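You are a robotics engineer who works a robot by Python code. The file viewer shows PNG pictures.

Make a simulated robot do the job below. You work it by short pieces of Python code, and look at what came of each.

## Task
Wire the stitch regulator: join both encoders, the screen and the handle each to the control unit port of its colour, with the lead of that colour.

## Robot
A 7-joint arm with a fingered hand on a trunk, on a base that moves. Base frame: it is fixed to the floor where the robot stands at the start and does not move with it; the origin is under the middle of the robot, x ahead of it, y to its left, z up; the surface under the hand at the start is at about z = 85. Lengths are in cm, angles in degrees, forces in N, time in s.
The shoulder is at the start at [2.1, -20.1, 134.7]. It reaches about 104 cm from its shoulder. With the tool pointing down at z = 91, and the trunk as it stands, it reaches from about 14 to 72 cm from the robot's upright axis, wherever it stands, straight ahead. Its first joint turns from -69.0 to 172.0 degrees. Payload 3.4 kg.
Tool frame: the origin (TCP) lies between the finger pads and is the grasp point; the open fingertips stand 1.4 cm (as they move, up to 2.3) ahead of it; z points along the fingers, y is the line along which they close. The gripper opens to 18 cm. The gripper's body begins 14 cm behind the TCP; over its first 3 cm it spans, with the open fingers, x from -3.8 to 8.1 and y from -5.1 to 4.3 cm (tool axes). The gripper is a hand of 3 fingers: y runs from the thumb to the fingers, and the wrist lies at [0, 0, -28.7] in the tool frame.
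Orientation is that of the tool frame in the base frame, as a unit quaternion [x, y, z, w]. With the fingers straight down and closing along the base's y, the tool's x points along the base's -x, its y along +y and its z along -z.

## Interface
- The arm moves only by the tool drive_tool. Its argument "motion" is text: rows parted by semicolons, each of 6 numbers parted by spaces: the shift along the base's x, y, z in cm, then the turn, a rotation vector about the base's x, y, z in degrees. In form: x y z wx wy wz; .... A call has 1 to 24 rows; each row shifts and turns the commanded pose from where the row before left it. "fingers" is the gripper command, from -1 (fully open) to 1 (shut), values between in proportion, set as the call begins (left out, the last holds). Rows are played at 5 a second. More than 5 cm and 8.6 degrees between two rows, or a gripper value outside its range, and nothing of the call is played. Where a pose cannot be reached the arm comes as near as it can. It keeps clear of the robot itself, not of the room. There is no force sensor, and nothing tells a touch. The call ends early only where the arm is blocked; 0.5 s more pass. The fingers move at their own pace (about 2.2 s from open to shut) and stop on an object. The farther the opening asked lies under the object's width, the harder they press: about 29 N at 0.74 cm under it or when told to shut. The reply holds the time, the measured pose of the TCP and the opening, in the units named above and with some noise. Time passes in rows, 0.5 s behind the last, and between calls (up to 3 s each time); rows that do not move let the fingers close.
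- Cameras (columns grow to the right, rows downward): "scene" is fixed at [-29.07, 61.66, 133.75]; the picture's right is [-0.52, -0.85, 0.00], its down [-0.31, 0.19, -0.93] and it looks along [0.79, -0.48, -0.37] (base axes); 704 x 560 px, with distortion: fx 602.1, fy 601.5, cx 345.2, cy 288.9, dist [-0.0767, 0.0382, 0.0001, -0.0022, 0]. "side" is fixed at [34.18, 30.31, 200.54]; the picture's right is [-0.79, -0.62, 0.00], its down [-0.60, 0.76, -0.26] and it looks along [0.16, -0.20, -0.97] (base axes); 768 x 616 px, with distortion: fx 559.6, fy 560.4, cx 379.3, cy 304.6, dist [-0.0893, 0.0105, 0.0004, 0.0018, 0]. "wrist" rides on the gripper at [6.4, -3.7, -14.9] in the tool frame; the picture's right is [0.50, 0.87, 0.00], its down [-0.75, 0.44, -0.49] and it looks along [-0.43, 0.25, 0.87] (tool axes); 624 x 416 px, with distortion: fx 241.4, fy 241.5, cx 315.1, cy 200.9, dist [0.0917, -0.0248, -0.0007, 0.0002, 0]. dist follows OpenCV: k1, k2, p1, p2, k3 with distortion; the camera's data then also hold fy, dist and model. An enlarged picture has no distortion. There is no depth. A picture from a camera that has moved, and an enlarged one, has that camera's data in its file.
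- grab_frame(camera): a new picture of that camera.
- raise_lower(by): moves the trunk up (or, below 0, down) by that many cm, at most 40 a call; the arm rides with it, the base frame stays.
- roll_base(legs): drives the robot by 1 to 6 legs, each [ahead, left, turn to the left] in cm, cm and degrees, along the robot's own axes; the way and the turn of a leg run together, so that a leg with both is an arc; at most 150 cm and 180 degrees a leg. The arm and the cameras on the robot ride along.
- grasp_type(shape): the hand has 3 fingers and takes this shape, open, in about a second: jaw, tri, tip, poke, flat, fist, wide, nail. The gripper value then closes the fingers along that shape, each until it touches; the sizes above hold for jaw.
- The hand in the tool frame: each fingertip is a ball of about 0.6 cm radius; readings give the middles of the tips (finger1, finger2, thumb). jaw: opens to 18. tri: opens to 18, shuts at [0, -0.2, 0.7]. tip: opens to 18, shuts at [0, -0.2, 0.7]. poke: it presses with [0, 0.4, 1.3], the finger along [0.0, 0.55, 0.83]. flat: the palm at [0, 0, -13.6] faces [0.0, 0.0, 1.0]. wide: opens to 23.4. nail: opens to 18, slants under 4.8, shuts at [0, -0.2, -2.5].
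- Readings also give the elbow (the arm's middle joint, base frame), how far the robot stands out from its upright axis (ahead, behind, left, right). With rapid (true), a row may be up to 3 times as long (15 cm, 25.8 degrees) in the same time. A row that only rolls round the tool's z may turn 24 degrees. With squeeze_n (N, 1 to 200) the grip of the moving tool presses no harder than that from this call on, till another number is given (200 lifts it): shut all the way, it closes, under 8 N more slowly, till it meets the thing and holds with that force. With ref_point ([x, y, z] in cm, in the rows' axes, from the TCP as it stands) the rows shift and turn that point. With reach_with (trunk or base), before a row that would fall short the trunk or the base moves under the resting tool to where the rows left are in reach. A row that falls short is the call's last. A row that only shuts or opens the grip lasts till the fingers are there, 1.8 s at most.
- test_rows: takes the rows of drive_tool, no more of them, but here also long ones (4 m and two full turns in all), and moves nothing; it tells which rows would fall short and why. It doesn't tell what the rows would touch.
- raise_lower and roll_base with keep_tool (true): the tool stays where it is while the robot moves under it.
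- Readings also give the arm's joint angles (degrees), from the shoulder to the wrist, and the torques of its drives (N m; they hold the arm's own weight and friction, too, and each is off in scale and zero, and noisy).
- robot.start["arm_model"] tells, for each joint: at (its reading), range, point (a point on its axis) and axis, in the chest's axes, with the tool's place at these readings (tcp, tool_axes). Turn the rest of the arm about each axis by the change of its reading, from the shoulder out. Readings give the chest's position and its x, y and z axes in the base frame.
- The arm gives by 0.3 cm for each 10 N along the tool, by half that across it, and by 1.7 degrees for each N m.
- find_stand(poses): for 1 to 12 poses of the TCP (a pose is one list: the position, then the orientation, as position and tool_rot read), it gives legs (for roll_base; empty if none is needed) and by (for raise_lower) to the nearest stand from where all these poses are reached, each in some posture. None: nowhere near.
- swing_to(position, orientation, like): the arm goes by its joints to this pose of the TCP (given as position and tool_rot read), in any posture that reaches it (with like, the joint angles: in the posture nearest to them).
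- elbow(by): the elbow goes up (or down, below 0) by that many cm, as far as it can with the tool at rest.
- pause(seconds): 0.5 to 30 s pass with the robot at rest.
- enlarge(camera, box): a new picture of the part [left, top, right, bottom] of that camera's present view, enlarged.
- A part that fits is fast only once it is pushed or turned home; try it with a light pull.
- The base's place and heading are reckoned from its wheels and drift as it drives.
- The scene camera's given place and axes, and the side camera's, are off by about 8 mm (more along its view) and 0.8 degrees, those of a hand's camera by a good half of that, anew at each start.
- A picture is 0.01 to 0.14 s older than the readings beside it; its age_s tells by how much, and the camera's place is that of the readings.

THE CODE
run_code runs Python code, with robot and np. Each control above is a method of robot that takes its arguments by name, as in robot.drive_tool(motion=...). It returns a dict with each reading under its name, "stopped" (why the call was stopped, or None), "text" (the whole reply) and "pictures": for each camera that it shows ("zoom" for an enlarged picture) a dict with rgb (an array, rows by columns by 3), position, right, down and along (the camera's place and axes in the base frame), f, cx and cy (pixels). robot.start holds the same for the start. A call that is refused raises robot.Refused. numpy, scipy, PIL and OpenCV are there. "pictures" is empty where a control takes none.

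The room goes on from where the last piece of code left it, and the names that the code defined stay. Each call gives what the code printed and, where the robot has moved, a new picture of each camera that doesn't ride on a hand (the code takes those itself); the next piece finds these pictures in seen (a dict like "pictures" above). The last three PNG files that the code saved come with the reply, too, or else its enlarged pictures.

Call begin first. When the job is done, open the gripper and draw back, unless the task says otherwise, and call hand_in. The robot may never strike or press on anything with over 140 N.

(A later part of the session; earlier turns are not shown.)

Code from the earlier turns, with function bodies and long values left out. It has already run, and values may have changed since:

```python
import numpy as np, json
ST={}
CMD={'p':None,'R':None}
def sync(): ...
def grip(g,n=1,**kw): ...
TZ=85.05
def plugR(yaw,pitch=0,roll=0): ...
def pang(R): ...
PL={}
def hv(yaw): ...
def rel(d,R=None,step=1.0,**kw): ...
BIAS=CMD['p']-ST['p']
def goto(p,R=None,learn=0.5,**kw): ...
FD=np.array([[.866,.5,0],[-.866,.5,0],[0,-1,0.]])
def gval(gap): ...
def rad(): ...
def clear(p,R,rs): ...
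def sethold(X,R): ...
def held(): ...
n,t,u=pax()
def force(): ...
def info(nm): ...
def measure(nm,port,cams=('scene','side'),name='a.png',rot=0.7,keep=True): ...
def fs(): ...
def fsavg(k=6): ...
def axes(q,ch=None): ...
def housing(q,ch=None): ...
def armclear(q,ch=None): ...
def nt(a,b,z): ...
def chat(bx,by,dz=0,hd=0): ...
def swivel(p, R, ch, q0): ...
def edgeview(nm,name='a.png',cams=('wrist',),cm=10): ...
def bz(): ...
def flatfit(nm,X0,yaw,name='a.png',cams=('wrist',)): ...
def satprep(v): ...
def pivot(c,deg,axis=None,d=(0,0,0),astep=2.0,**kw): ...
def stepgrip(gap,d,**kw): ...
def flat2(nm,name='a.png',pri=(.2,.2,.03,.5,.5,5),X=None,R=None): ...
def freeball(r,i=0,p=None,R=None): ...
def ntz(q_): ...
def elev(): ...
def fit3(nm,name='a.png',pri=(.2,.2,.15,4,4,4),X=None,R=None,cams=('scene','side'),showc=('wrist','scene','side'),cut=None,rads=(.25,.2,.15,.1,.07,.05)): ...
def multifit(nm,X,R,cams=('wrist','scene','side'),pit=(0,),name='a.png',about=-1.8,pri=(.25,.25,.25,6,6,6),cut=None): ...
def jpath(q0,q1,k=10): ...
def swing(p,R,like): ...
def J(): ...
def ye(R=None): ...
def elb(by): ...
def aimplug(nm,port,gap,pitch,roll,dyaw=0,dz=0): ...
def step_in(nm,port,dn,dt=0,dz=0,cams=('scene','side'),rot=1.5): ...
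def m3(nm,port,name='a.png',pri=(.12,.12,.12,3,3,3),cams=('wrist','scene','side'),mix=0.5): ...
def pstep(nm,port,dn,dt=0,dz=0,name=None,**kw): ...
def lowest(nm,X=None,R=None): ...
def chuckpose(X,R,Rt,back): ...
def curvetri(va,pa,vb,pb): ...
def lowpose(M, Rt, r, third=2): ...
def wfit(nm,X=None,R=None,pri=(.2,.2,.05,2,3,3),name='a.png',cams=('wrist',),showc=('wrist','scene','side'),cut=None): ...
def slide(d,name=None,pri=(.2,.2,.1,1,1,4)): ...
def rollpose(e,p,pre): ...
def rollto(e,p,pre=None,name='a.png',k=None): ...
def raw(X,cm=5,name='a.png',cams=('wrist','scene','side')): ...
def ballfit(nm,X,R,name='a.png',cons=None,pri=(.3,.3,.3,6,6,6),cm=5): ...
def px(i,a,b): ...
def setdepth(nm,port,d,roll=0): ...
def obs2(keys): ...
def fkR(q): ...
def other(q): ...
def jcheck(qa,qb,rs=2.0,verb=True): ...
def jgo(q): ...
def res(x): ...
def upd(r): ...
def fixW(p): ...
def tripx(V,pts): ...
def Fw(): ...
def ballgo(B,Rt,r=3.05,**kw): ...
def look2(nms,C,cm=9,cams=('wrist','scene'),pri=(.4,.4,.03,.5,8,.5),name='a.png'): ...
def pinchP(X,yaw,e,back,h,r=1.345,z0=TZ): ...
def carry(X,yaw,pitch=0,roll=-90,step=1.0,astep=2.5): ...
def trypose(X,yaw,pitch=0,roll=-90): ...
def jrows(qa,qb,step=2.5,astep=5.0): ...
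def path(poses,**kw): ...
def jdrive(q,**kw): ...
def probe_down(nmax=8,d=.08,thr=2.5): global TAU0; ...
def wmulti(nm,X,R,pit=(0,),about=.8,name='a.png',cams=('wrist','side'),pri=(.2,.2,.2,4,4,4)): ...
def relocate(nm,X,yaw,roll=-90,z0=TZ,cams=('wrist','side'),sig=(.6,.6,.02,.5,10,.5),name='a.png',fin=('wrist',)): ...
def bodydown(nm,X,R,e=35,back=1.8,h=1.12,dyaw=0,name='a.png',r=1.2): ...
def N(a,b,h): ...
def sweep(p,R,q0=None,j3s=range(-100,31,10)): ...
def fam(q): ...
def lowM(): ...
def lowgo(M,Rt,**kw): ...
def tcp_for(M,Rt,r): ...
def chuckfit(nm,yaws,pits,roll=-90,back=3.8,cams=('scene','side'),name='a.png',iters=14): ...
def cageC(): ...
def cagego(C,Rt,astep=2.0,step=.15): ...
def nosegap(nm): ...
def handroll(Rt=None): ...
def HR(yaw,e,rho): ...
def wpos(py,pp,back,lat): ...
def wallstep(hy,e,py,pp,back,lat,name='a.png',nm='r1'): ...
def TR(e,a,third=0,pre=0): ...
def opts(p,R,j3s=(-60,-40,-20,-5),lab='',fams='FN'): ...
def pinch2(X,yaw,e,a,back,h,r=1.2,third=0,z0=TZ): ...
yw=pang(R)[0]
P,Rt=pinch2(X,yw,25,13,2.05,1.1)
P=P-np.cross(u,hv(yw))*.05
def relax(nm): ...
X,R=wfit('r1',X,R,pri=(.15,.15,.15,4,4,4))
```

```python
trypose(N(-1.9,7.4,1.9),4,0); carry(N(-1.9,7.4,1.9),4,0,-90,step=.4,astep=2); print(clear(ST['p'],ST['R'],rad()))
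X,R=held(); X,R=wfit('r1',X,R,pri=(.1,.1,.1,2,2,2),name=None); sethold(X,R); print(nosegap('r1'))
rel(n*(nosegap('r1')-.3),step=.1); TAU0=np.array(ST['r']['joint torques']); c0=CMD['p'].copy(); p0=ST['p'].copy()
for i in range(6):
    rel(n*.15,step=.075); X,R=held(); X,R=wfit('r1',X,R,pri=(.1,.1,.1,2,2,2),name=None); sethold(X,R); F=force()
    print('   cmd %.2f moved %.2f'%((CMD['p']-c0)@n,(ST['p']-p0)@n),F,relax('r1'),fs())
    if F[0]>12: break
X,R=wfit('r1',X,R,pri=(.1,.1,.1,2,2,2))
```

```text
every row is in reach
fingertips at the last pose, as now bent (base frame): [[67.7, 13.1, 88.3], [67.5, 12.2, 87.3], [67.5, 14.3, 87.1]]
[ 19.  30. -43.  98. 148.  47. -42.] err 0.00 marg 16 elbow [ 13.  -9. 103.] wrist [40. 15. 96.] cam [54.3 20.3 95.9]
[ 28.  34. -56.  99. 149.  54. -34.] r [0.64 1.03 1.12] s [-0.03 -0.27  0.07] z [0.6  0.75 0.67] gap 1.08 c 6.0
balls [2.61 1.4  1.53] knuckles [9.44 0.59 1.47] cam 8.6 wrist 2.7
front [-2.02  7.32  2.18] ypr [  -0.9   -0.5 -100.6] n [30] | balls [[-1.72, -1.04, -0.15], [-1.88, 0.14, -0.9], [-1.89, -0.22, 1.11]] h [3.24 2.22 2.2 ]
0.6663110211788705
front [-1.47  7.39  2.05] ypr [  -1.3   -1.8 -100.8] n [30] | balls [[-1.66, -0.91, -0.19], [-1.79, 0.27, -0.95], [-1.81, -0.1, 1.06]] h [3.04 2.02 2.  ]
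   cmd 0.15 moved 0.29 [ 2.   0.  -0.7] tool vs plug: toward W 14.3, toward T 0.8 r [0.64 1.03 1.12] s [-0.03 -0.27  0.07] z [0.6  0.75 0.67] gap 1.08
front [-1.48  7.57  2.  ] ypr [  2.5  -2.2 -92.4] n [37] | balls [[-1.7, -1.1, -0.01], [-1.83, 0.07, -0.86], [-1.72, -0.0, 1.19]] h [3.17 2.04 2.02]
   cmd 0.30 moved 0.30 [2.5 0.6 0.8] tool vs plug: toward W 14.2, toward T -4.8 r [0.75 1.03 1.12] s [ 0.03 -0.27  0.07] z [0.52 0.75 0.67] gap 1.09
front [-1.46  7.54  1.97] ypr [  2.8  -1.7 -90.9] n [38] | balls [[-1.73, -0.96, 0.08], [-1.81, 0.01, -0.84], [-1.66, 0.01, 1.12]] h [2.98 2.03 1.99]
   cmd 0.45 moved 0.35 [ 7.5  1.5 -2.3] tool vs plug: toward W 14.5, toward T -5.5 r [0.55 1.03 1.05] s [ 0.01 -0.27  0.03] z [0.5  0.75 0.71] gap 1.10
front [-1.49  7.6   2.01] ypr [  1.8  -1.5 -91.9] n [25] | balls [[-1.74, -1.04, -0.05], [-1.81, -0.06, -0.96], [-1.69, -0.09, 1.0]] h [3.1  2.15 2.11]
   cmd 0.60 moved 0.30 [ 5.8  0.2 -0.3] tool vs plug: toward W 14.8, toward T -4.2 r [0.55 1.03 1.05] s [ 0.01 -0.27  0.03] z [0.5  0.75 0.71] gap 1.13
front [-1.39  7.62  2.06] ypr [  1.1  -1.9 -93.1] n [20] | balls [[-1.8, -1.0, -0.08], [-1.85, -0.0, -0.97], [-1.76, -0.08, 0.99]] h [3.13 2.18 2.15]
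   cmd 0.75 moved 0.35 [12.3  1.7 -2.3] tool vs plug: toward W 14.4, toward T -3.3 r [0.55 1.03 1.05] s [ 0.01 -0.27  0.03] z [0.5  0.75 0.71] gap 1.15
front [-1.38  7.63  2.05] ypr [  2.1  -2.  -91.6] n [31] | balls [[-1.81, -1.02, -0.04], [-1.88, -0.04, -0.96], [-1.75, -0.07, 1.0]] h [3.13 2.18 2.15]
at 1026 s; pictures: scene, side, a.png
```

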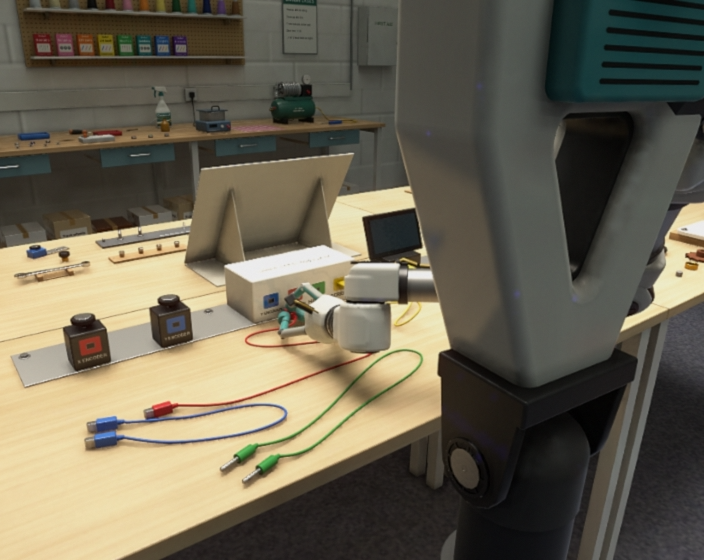

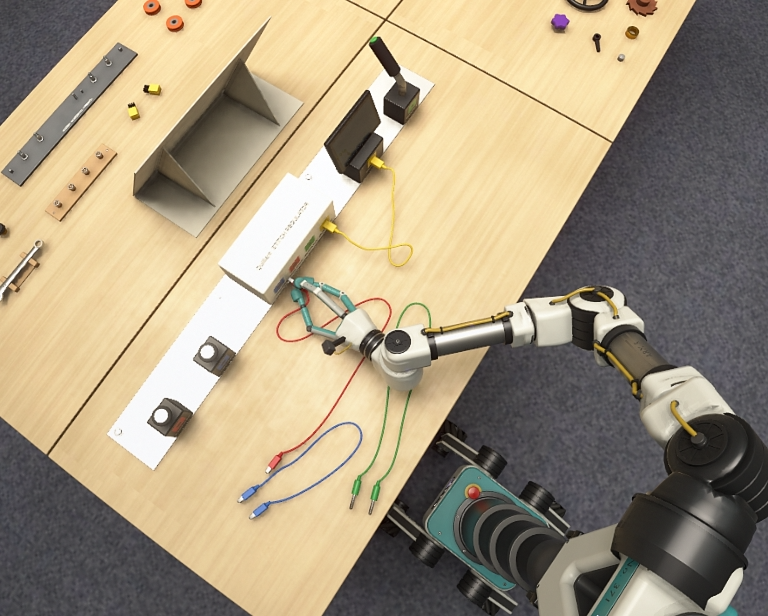

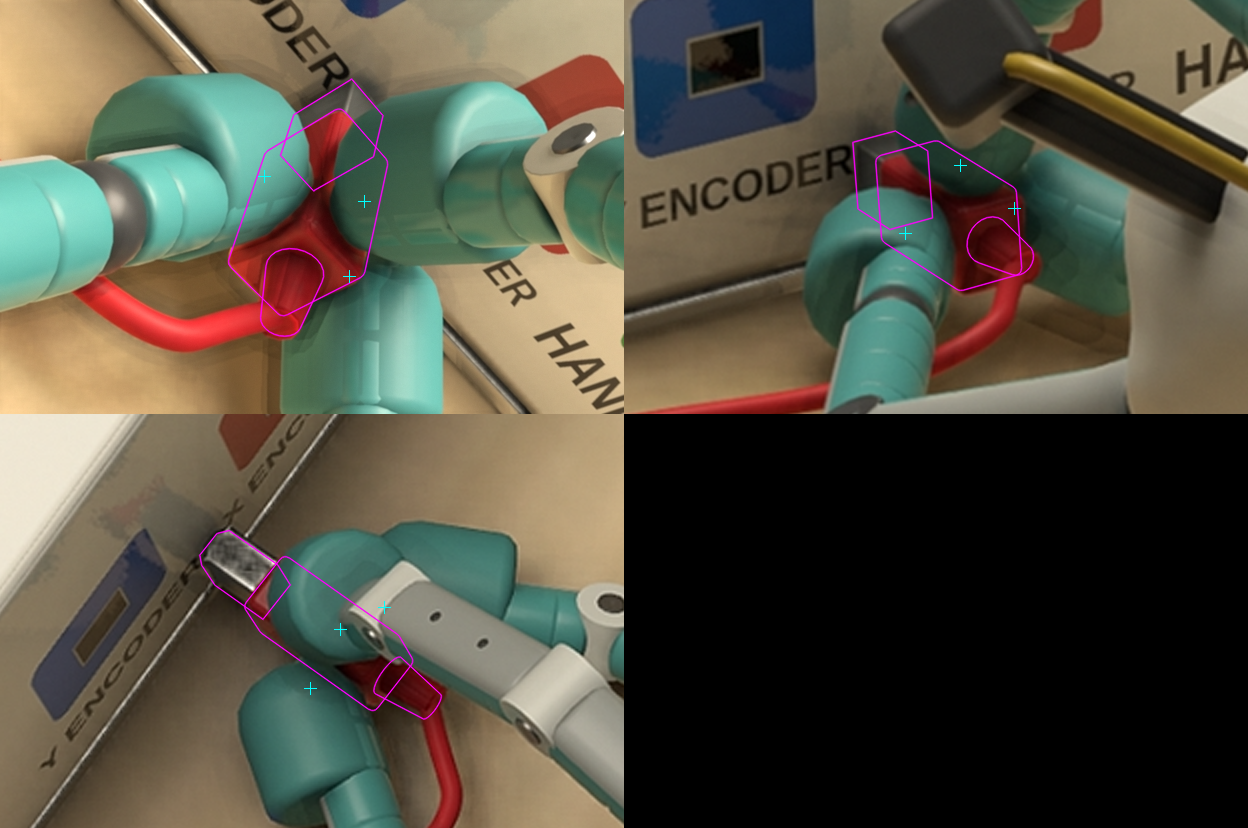

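```python
X,R=wfit('r1',X,R,pri=(.1,.1,.1,3,3,3),cams=('scene','side'),name=None); print(relax('r1'))
rel(-n*.08,step=.08)
for i in range(3):
    rel(-t*.2,step=.07); X,R=wfit('r1',X,R,pri=(.1,.1,.1,3,3,3),cams=('scene','side'),name=None); print('   ',force(),relax('r1'),fs(),ntz(ST['p']))
X,R=wfit('r1',X,R,pri=(.1,.1,.1,3,3,3),cams=('scene','side'))
```

```text
front [-1.36  7.49  1.97] ypr [  1.1  -2.2 -98. ] n [25, 35] | balls [[-1.85, -1.09, -0.05], [-1.89, -0.02, -0.86], [-1.8, -0.26, 1.09]] h [3.13 2.18 2.15]
tool vs plug: toward W 14.4, toward T -2.1
front [-1.34  7.43  1.92] ypr [  2.7  -2.3 -98.2] n [22, 39] | balls [[-1.88, -1.04, -0.02], [-1.95, 0.04, -0.81], [-1.8, -0.22, 1.13]] h [3.03 2.08 2.05]
    [ 7.1 -1.   0.3] tool vs plug: toward W 14.5, toward T -3.5 r [0.55 1.03 1.05] s [ 0.01 -0.27  0.03] z [0.5  0.75 0.71] gap 1.15 [-3.79  7.77 -6.66]
front [-1.34  7.37  1.92] ypr [  3.2  -1.7 -98.3] n [29, 33] | balls [[-1.81, -1.09, -0.09], [-1.9, -0.01, -0.88], [-1.74, -0.27, 1.06]] h [3.07 2.12 2.09]
    [11.5 -0.7 -2.8] tool vs plug: toward W 15.2, toward T -3.8 r [0.55 1.03 1.05] s [ 0.01 -0.27  0.03] z [0.5  0.75 0.71] gap 1.15 [-3.73  7.64 -6.62]
front [-1.33  7.09  1.95] ypr [  3.8  -1.8 -96.7] n [27, 35] | balls [[-1.81, -1.14, -0.06], [-1.9, -0.08, -0.88], [-1.72, -0.29, 1.07]] h [3.15 2.2  2.17]
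    [ 6.3 -1.9 -0.4] tool vs plug: toward W 15.0, toward T -4.8 r [0.55 1.03 1.05] s [ 0.01 -0.27  0.03] z [0.5  0.75 0.71] gap 1.13 [-3.72  7.35 -6.54]
front [-1.35  7.11  1.96] ypr [  4.3  -1.7 -97. ] n [27, 40] | balls [[-1.79, -1.14, -0.07], [-1.9, -0.08, -0.88], [-1.69, -0.29, 1.06]] h [3.15 2.2  2.17]
at 1029 s; pictures: scene, side, a.png
```

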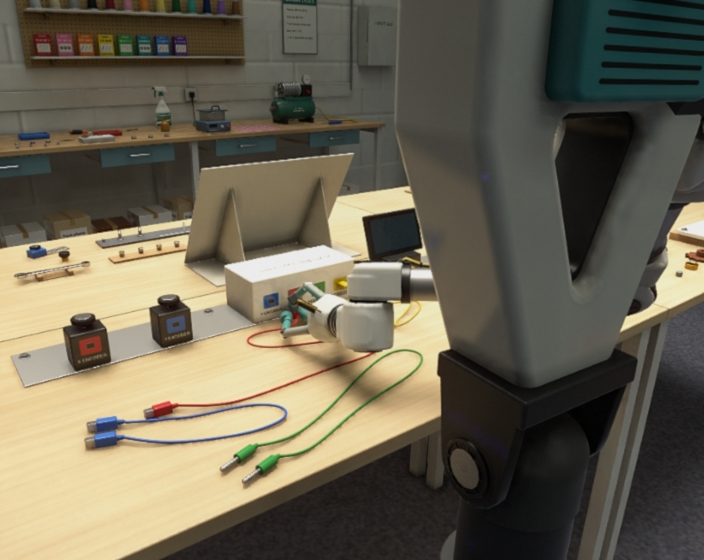

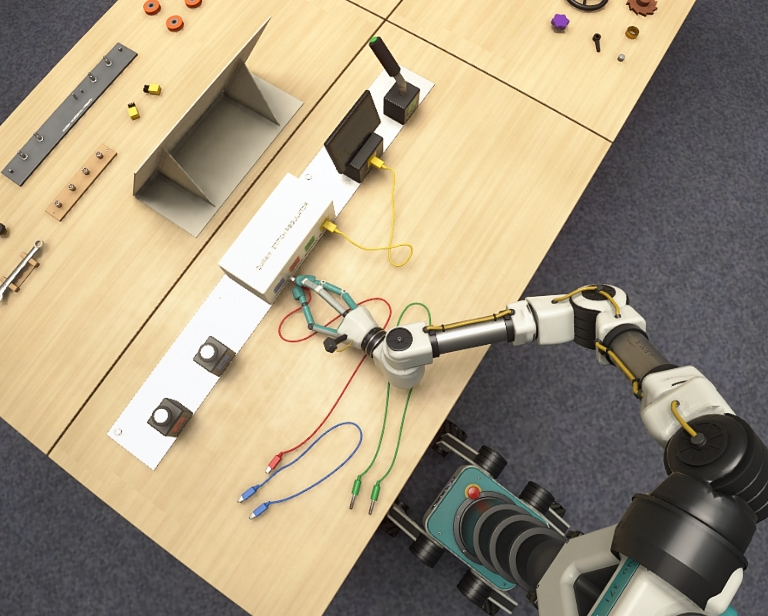

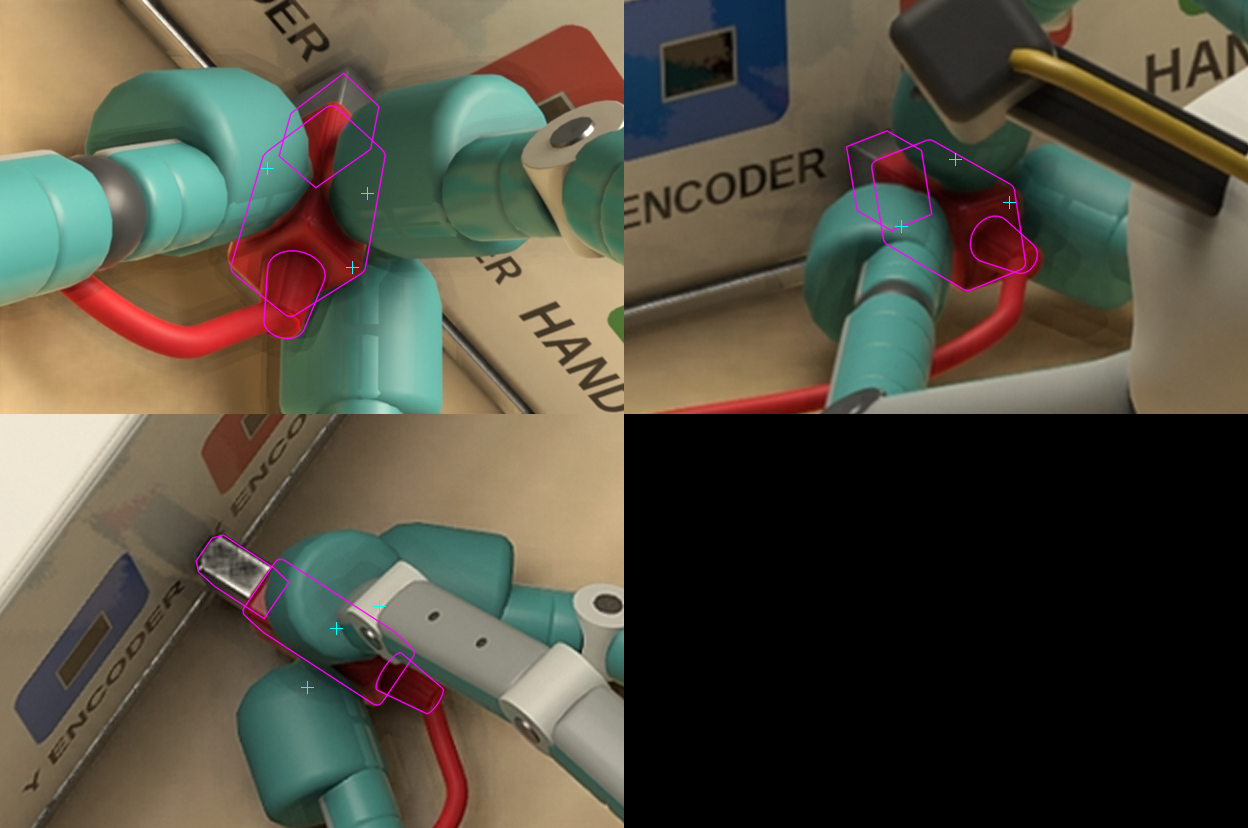

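```python
sethold(X,R); rel(-n*1.2,step=.2); sync(); BIAS[:]=0
X,R=held(); X,R=wfit('r1',X,R,pri=(.1,.1,.1,2,2,2),cams=('scene','side','wrist'),name=None); sethold(X,R); print(relax('r1'),fs())
carry(N(-2.5,15.5,2.1),3,-1,-94,step=1); carry(N(-0.3,15.5,2.1),3,-1,-94,step=.4)
X,R=held(); X,R=wfit('r1',X,R,pri=(.15,.15,.15,2,2,2),cams=('scene','side')); print(relax('r1'),fs())
```

```text
front [-2.18  6.96  1.95] ypr [  2.3  -2.3 -95.3] n [32, 44, 36] | balls [[-1.78, -1.05, -0.1], [-1.9, 0.01, -0.87], [-1.73, -0.11, 1.17]] h [3.07 2.1  2.01]
tool vs plug: toward W 14.3, toward T -4.0 r [0.6  1.03 1.15] s [ 0.07 -0.27  0.03] z [0.56 0.75 0.75] gap 1.03
[ 27.  26. -58.  97. 143.  58. -33.] r [0.6  1.03 1.15] s [ 0.07 -0.27  0.03] z [0.56 0.75 0.75] gap 0.99 c 5.3
[ 29.  24. -59.  93. 144.  56. -33.] r [0.6  1.03 1.15] s [ 0.07 -0.27  0.03] z [0.56 0.75 0.75] gap 0.99 c 5.2
front [-0.24 15.53  2.06] ypr [  3.5  -0.7 -93.2] n [52, 53] | balls [[-1.82, -1.12, -0.08], [-1.95, -0.08, -0.87], [-1.75, -0.16, 1.18]] h [3.21 2.21 2.18]
tool vs plug: toward W 14.0, toward T -4.9 r [0.6  1.03 1.15] s [ 0.07 -0.27  0.03] z [0.56 0.75 0.75] gap 0.99
at 1034 s; pictures: scene, side, a.png
```

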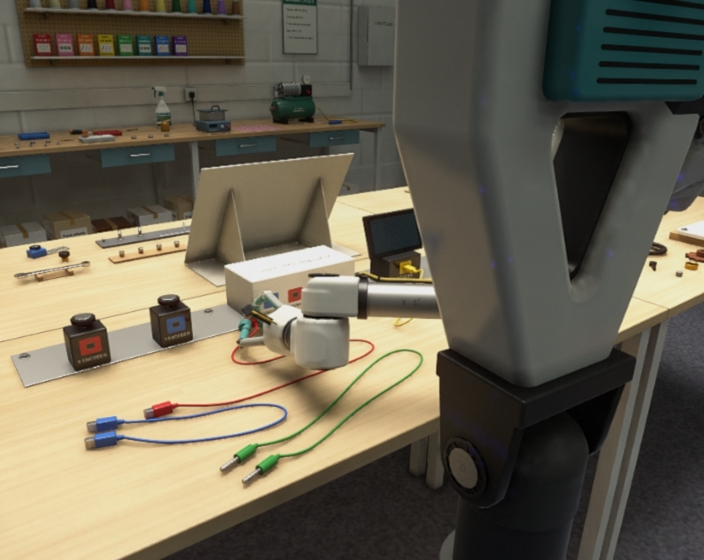

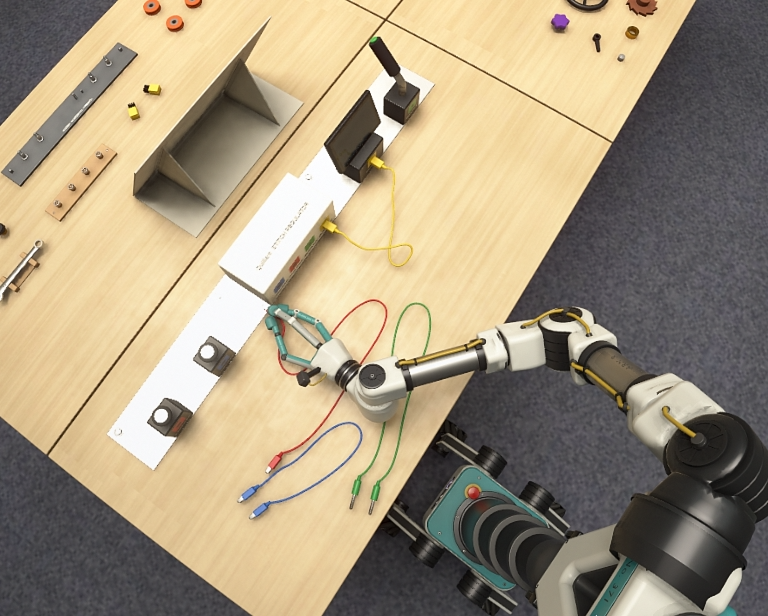

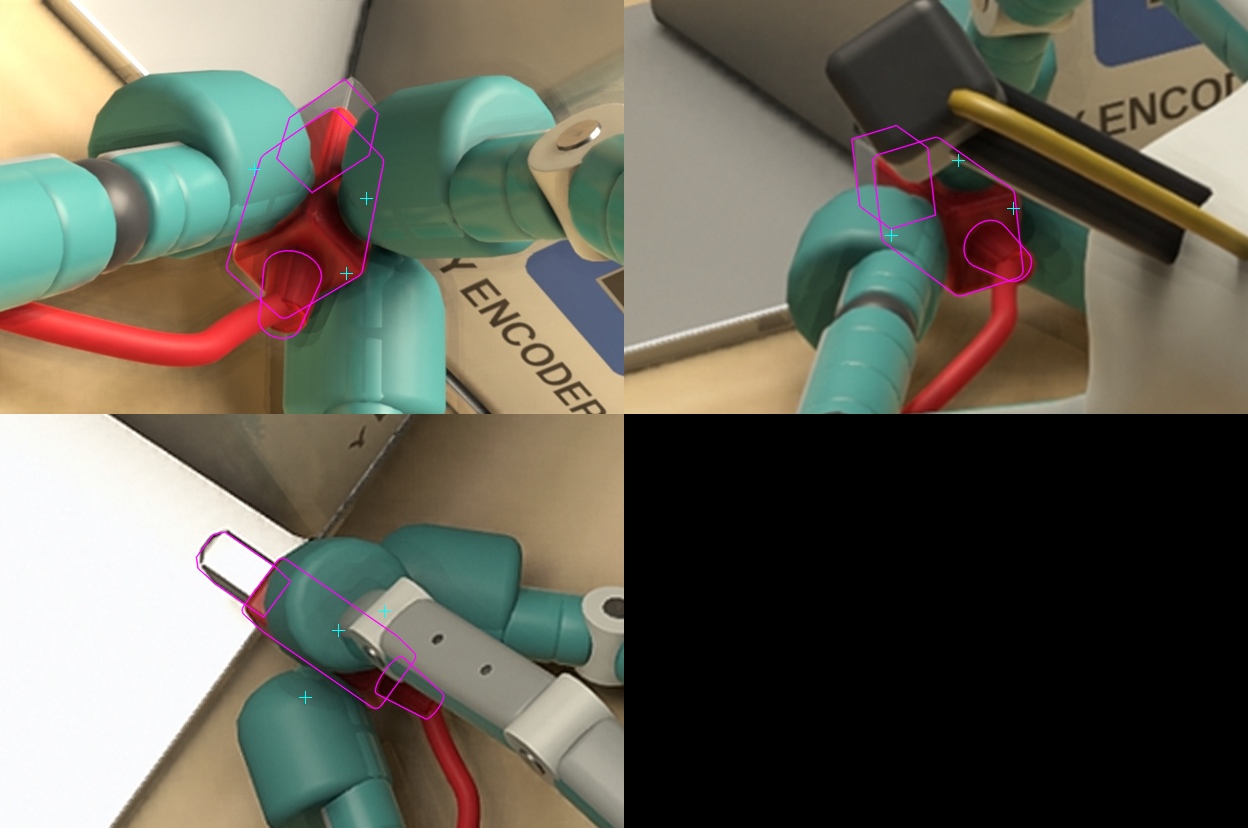

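```python
sethold(X,R); rel(-t*.6,step=.15); TAU0=np.array(ST['r']['joint torques'])
for i in range(6):
    Xp=PL['r1'][0]; Rp_=PL['r1'][1]; rel(-t*.2,step=.07); X,R=held(); X,R=wfit('r1',X,R,pri=(.12,.12,.08,1.5,3,1.5),cams=('scene','side'),name=None); sethold(X,R); print('   ',force(),relax('r1'),fs(),ntz(ST['p']))
    if R.inv().apply(ST['R'].apply([0,0,1]))[2]<-np.sin(np.radians(12)): break
X,R=wfit('r1',X,R,pri=(.1,.1,.1,3,3,3),cams=('scene','side'))
```

```text
front [-0.24 14.77  2.08] ypr [  3.3  -0.7 -91.8] n [49, 54] | balls [[-1.76, -1.15, -0.02], [-1.89, -0.13, -0.83], [-1.7, -0.17, 1.22]] h [3.26 2.26 2.23]
    [ 2.1 -0.2 -2. ] tool vs plug: toward W 14.0, toward T -5.0 r [0.6  1.03 1.15] s [ 0.07 -0.27  0.03] z [0.56 0.75 0.75] gap 0.99 [-2.65 15.06 -6.47]
front [-0.11 14.41  1.78] ypr [  7.1  -6.7 -86. ] n [38, 28] | balls [[-2.01, -1.32, 0.2], [-2.06, -0.23, -0.74], [-1.74, -0.1, 1.29]] h [3.33 2.2  2.17]
    [ 3.9 -0.8 -1.9] tool vs plug: toward W 7.2, toward T -9.5 r [0.72 1.03 1.15] s [ 0.02 -0.27  0.03] z [0.51 0.75 0.75] gap 0.99 [-2.61 14.65 -6.53]
front [-0.11 14.58  1.7 ] ypr [ 12.2  -7.5 -92.9] n [27, 34] | balls [[-2.05, -1.29, 0.14], [-2.18, -0.23, -0.72], [-1.65, -0.35, 1.24]] h [3.25 2.25 2.2 ]
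    [ 2.8 -2.9 -1.7] tool vs plug: toward W 7.8, toward T -13.3 r [0.58 1.01 1.15] s [-0.06 -0.26  0.03] z [0.48 0.7  0.75] gap 0.99 [-2.59 14.64 -6.5 ]
front [-0.13 14.61  1.73] ypr [ 12.3  -7.5 -93.6] n [26, 53] | balls [[-2.03, -1.27, 0.09], [-2.16, -0.19, -0.75], [-1.62, -0.34, 1.2]] h [3.25 2.25 2.2 ]
at 1038 s; pictures: scene, side, a.png
```

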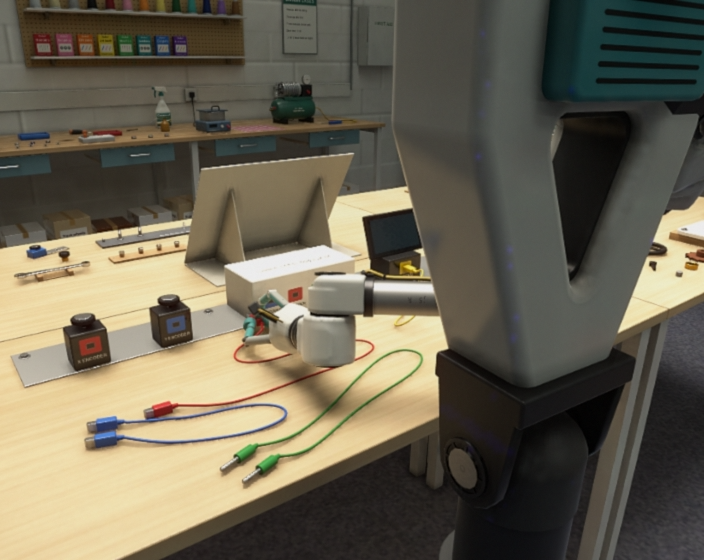

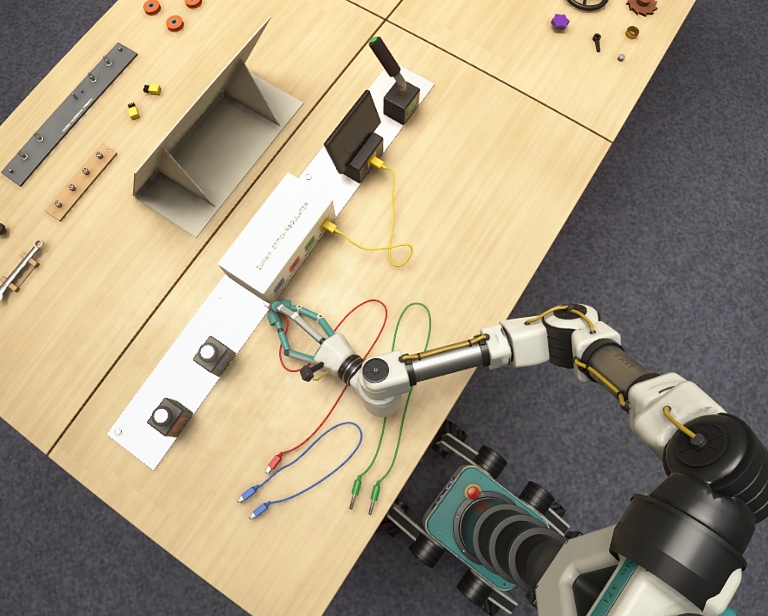

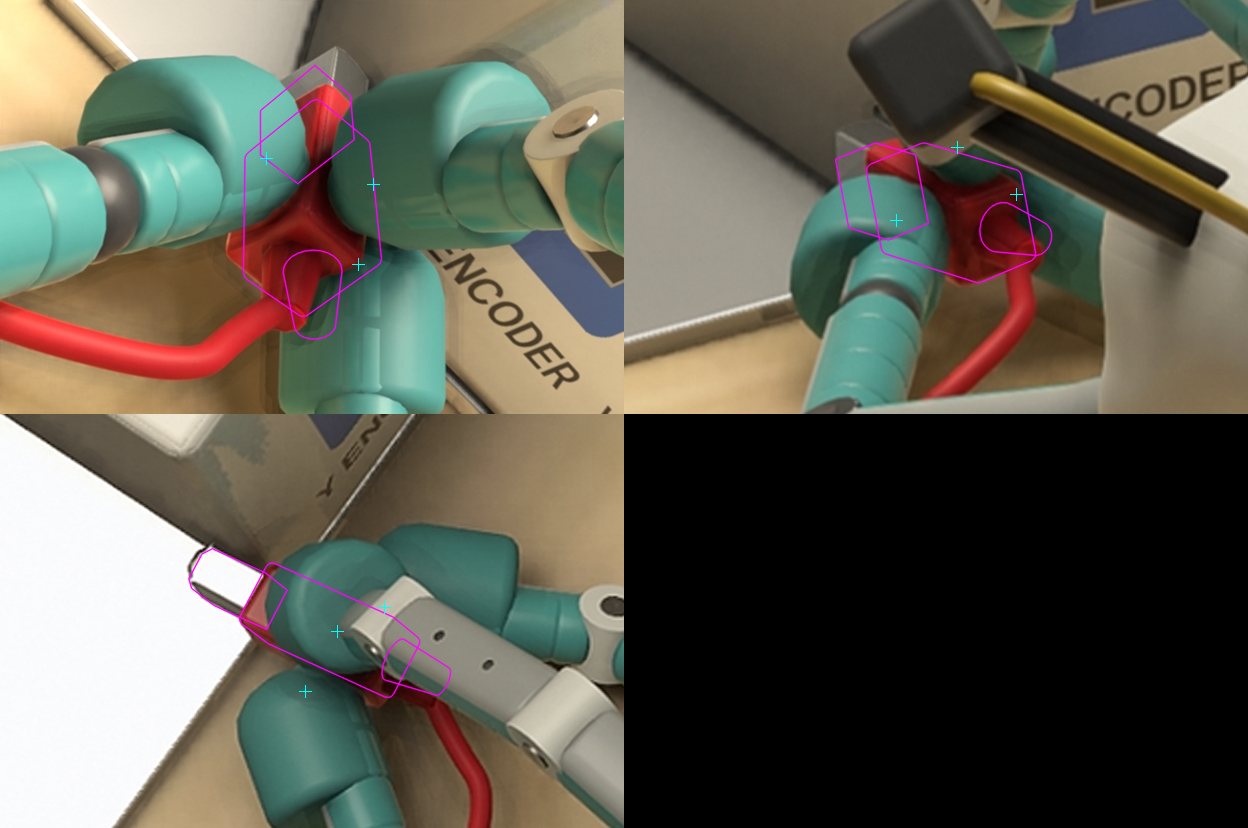

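```python
X,R=wmulti('r1',N(-.22,14.6,2.05),plugR(4.5,-.7,-93),cams=('wrist','side'),pri=(.12,.12,.06,1.5,3,1.5),name='b.png'); print(relax('r1')); sethold(X,R)
rel(-t*.2,step=.07); X,R=wmulti('r1',X,R,cams=('wrist','side'),pri=(.12,.12,.06,1.5,3,1.5)); print(relax('r1'),force(),fs(),ntz(ST['p']))
```

```text
front [-0.23 14.75  2.13] ypr [  4.6  -1.1 -97.9] low 1.29 balls [[-1.78, -1.04, -0.36], [-1.9, 0.08, -1.15], [-1.63, -0.16, 0.85]] toolz [ 0.97  0.24 -0.08]
tool vs plug: toward W 14.1, toward T -4.4
front [-0.22 14.72  2.05] ypr [   6.3   -1.6 -100.3] low 1.19 balls [[-1.78, -1.01, -0.43], [-1.92, 0.15, -1.17], [-1.6, -0.18, 0.81]] toolz [ 0.97  0.24 -0.09]
tool vs plug: toward W 14.2, toward T -5.3 [ 2.3 -4.9 -1. ] r [0.58 1.01 1.15] s [-0.06 -0.26  0.03] z [0.48 0.7  0.75] gap 1.02 [-2.57 14.52 -6.58]
at 1039 s; pictures: scene, side, b.png, a.png
```

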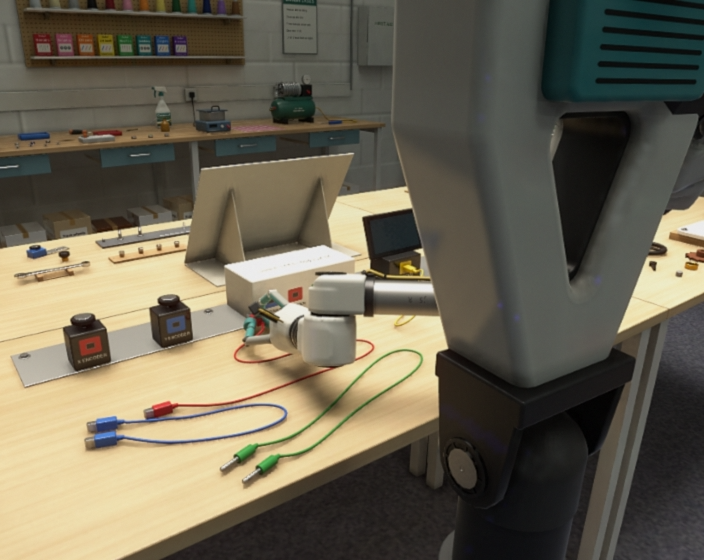

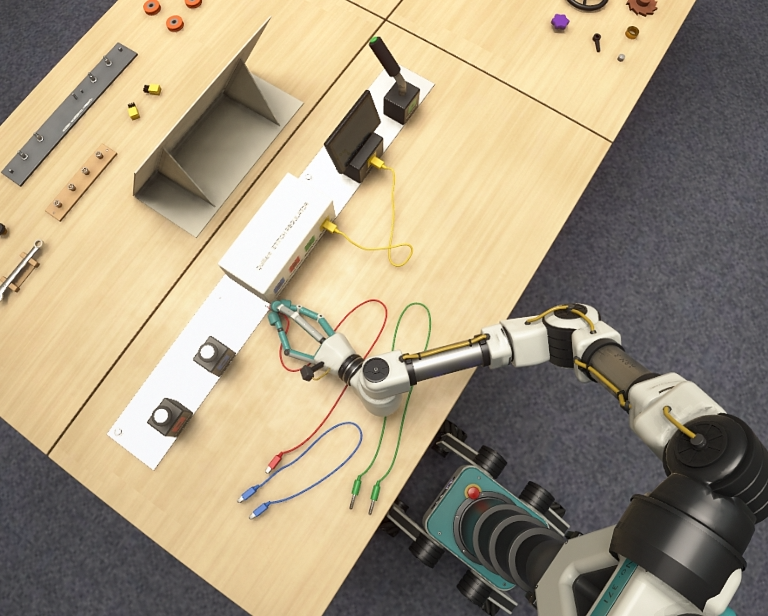

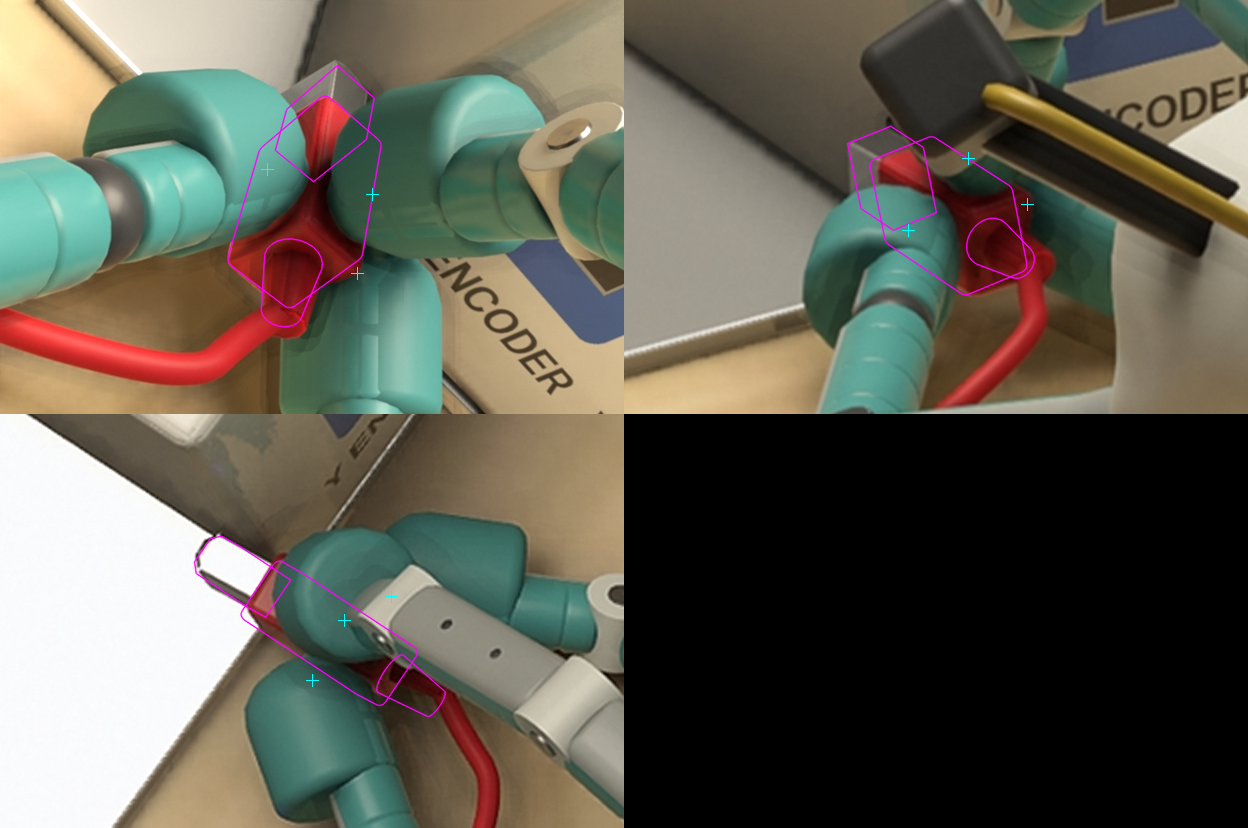

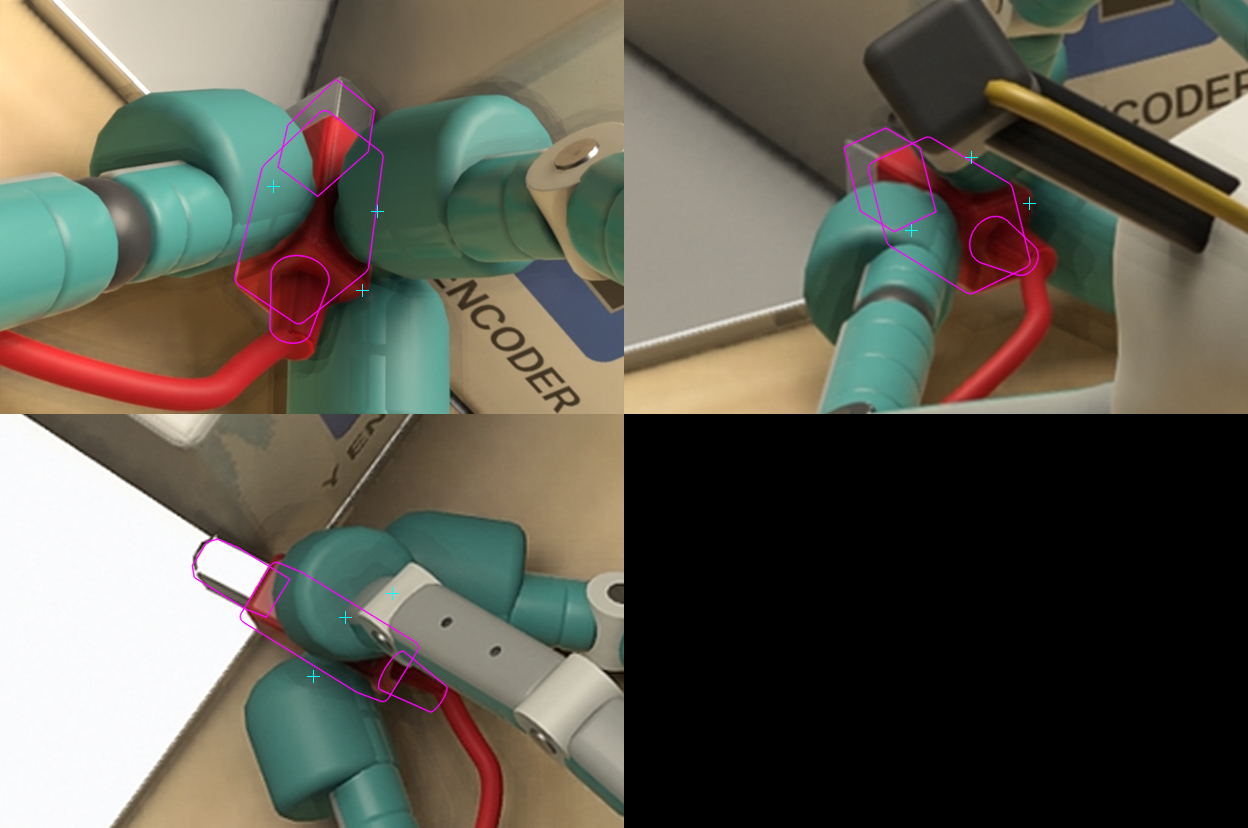

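```python
rel(-t*.15,step=.07); print(force(),fs(),ntz(ST['p']))
rel(t*.9,step=.15); rel(-n*2.5,step=.5); sync(); BIAS[:]=0
Xh=cageC()+plugR(8,-1,0).apply([1.85,0,-.45]); sethold(Xh,plugR(8,-1,-94))
carry(N(-6,8,4.5),16,-1,-94,step=1); print(ye(),handroll())
X,R=held(); X,R=wmulti('r1',X,R,cams=('scene','side'),pri=(.2,.2,.2,3,3,3)); print(relax('r1'),fs())
```

```text
[ 2.5 -5.2 -0. ] r [0.58 1.01 1.15] s [-0.06 -0.26  0.03] z [0.48 0.7  0.75] gap 1.02 [-2.57 14.47 -6.53]
[ 25.  44. -57. 109. 151.  47. -31.] r [0.66 1.01 1.15] s [-0.04 -0.26  0.03] z [0.52 0.7  0.75] gap 1.10 c 8.1
[ 6.  14.9] -113.2
front [-5.99  7.89  4.79] ypr [ 13.4   2.5 -93.8] low 3.86 balls [[-1.87, -1.14, 0.03], [-2.13, -0.02, -0.8], [-1.83, -0.1, 1.21]] toolz [ 0.95  0.31 -0.1 ]
tool vs plug: toward W 17.8, toward T -6.0 r [0.66 1.01 1.15] s [-0.04 -0.26  0.03] z [0.52 0.7  0.75] gap 1.10
at 1045 s; pictures: scene, side, a.png
```

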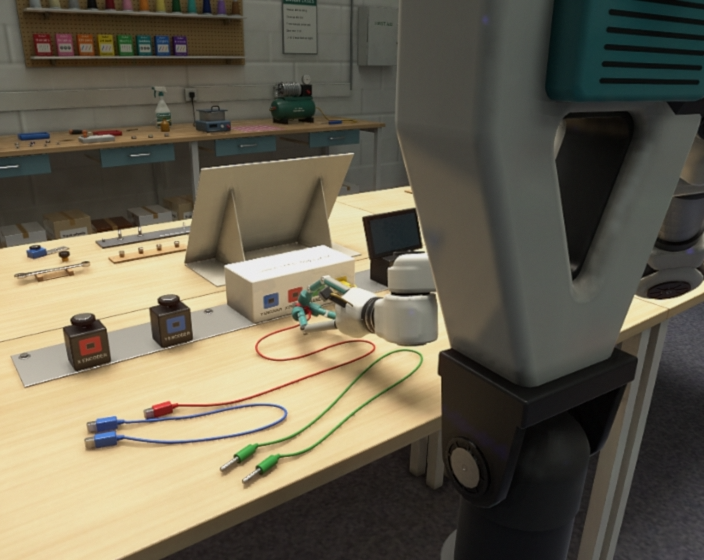

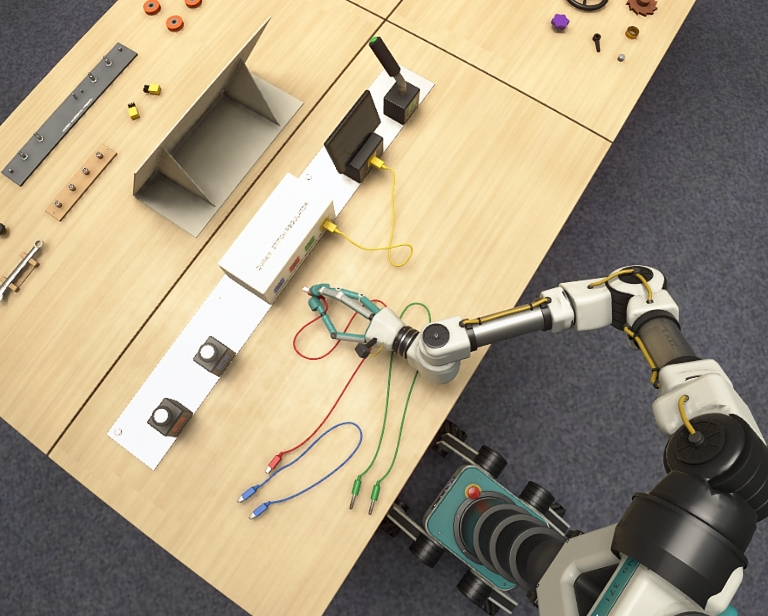

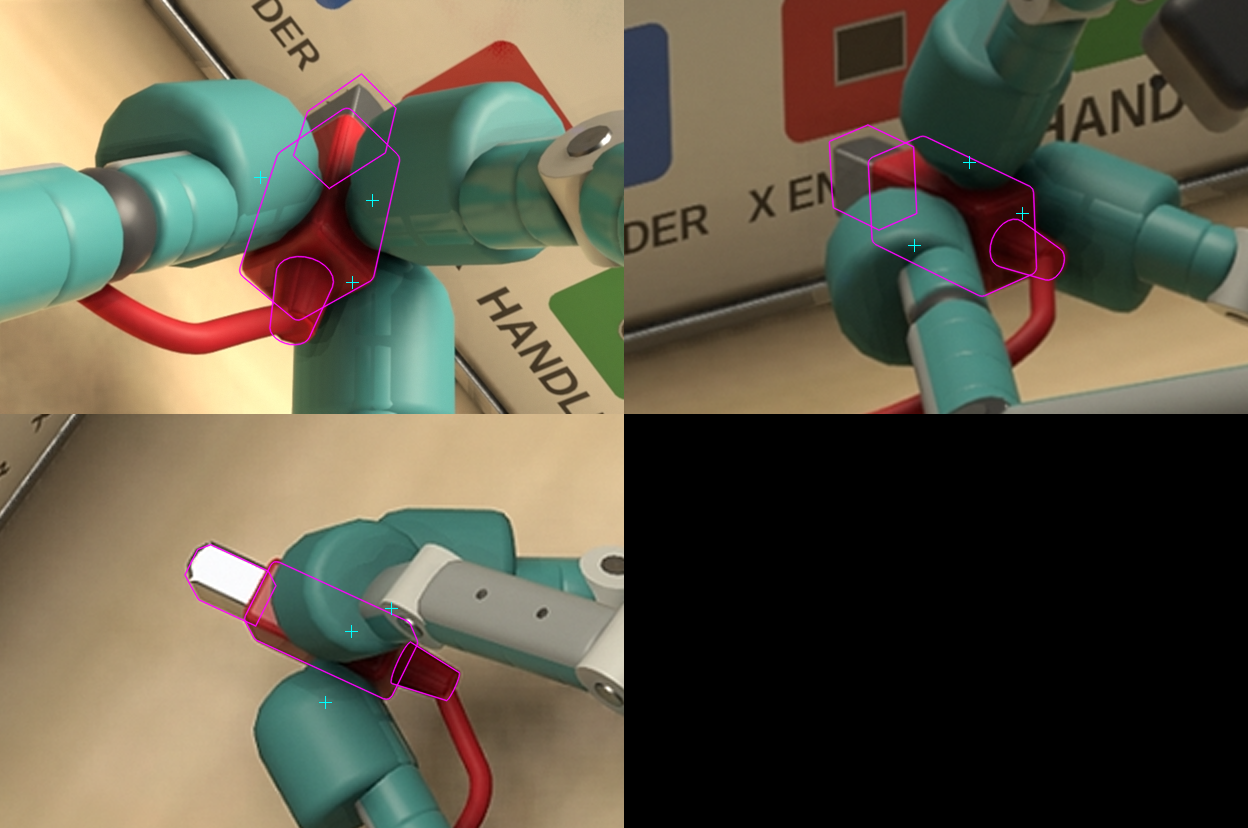

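```python
X,R=wmulti('r1',X,plugR(14,0,-94),cams=('wrist','scene','side'),pri=(.1,.1,.1,2,2,2),name=None); print(relax('r1')); sethold(X,R)
P1,R1=aimplug('r1','cu_red',1.2,-2.5,0); print(handroll(R1))
opts(P1,R1,j3s=(-80,-65,-50,-35,-20,-8))
def knuck(p=None,Rt=None):
    p=ST['p'] if p is None else p; Rt=ST['R'] if Rt is None else Rt; tt=np.array(ST['r']['fingertips']); o=[]
    for f,b in zip(FD,tt):
        r=b@f; kk=6.26+0.54*(r-1.48); kz=-7.0-0.33*(r-1.48); o.append((p+Rt.apply(f*kk+[0,0,kz]))[2]-TZ-.75)
    return np.round(o,2)
print(knuck(P1,R1))
```

```text
front [-5.96  7.85  4.66] ypr [ 12.5  -1.5 -92.1] low 3.86 balls [[-1.97, -1.13, 0.07], [-2.14, -0.03, -0.79], [-1.87, -0.07, 1.23]] toolz [ 0.97  0.24 -0.1 ]
tool vs plug: toward W 13.6, toward T -5.7
tool [18.8  8.1] balls [4.13 3.48 5.33] knuckles [ 4.05  0.69 10.88] cam 10.2 wrist 1.0
-18.9
-- 
   [ 41  51 -80  98 125  35 100] m39 c3.6 [ 18. -20. 115.]
   [ 37  49 -80  77 -88 -32 -44] m67 c1.4 [ 17. -19. 114.]
   [ 31  49 -65  98 126  28  92] m38 c3.9 [ 15. -19. 113.]
   [ 28  47 -65  77 -96 -25 -44] m67 c1.5 [ 15. -18. 111.]
   [ 22  46 -50  98 130  21  81] m34 c4.4 [ 12. -18. 110.]
   [  20   44  -50   78 -108  -18  -40] m56 c2.0 [ 12. -17. 108.]
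   [ 14  41 -35  96 144  11  60] m20 c4.4 [ 10. -16. 107.]
   [  14   39  -35   80 -131   -9  -26] m33 c4.1 [ 10. -15. 106.]
   [  2  20 -20  91  12  -4 169] m3 c4.0 [ 4. -4. 99.]
   [  1  11  -8  97  46 -17 126] m34 c3.2 [ 3.  1. 98.]
[ 4.05  0.7  10.88]
at 1045 s; pictures: 3078_zoom.png, 3079_zoom.png, 3080_zoom.png
```

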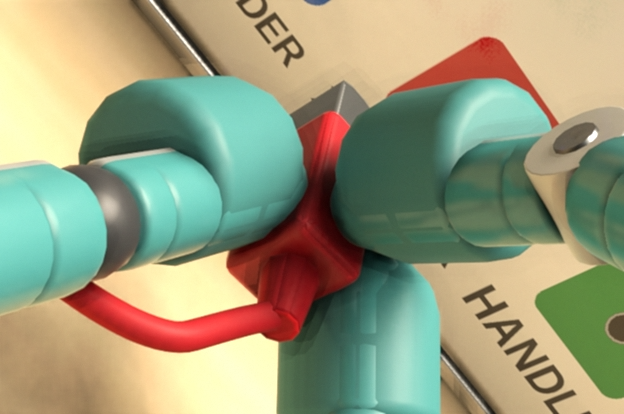

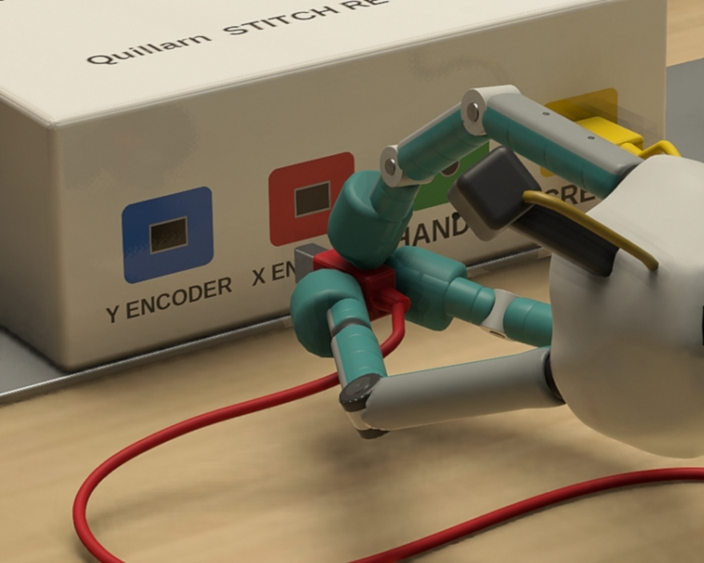

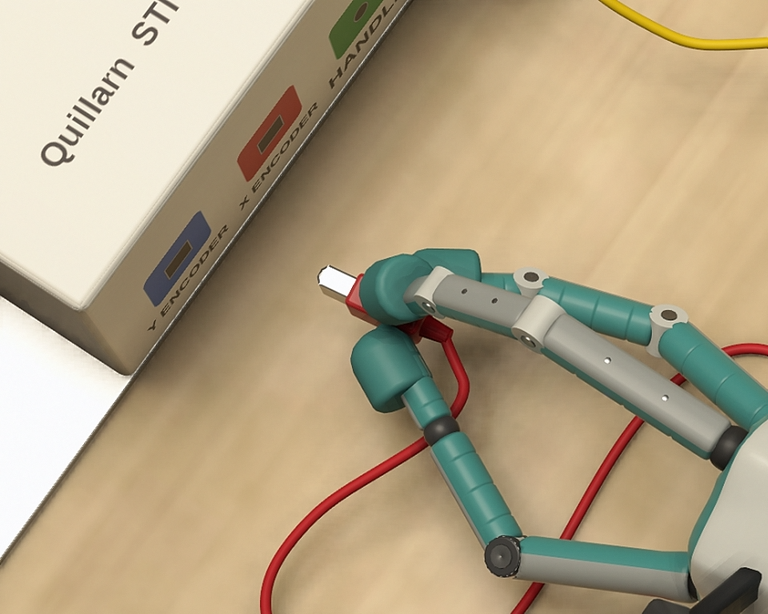

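```python
carry(N(-6,6,8),10,-2,-92,step=1)
carry(N(-5.5,5.5,8),7,-3,-45,step=1,astep=4); carry(N(-5,5,7.5),5,-3,0,step=1,astep=4)
P1,R1=aimplug('r1','cu_red',2.0,-2.5,0); goto(P1+u*1.2,R1,step=.6,astep=2); print(J().round(),armclear(J()),knuck())
e=measure('r1','cu_red',rot=3,name=None); e=measure('r1','cu_red',rot=2); print(relax('r1'))
```

```text
[ 28.  47. -56. 113. 157.  52. -34.] r [0.66 1.01 1.15] s [-0.04 -0.26  0.03] z [0.52 0.7  0.75] gap 1.10 c 11.8
[ 29.  53. -55. 111. 165.  37.  11.] r [0.66 1.01 1.15] s [-0.04 -0.26  0.03] z [0.52 0.7  0.75] gap 1.09 c 12.4
[ 16.  48. -41. 105. 147.  20.  63.] r [0.66 1.01 1.15] s [-0.04 -0.26  0.03] z [0.52 0.7  0.75] gap 1.09 c 8.0
tool [18.8  8.1] balls [4.13 3.48 5.33] knuckles [ 4.05  0.69 10.88] cam 10.2 wrist 1.0
[ 15.  44. -39. 100. 142.  16.  64.] 5.999832482347898 [ 5.17  1.83 12.01]
tip-port n,t,z [-2.131  0.037  0.737] | ypr [  5.5 -13.3   1.5] | r [0.66 1.04 1.15] | pinch [-2.09  0.06 -0.01] n [24, 52]
tip-port n,t,z [-2.127  0.068  0.739] | ypr [  6.8 -13.    3. ] | r [0.66 1.04 1.15] | pinch [-2.1   0.11  0.  ] n [30, 50]
tool vs plug: toward W 12.3, toward T 4.0
at 1054 s; pictures: scene, side, a.png
```

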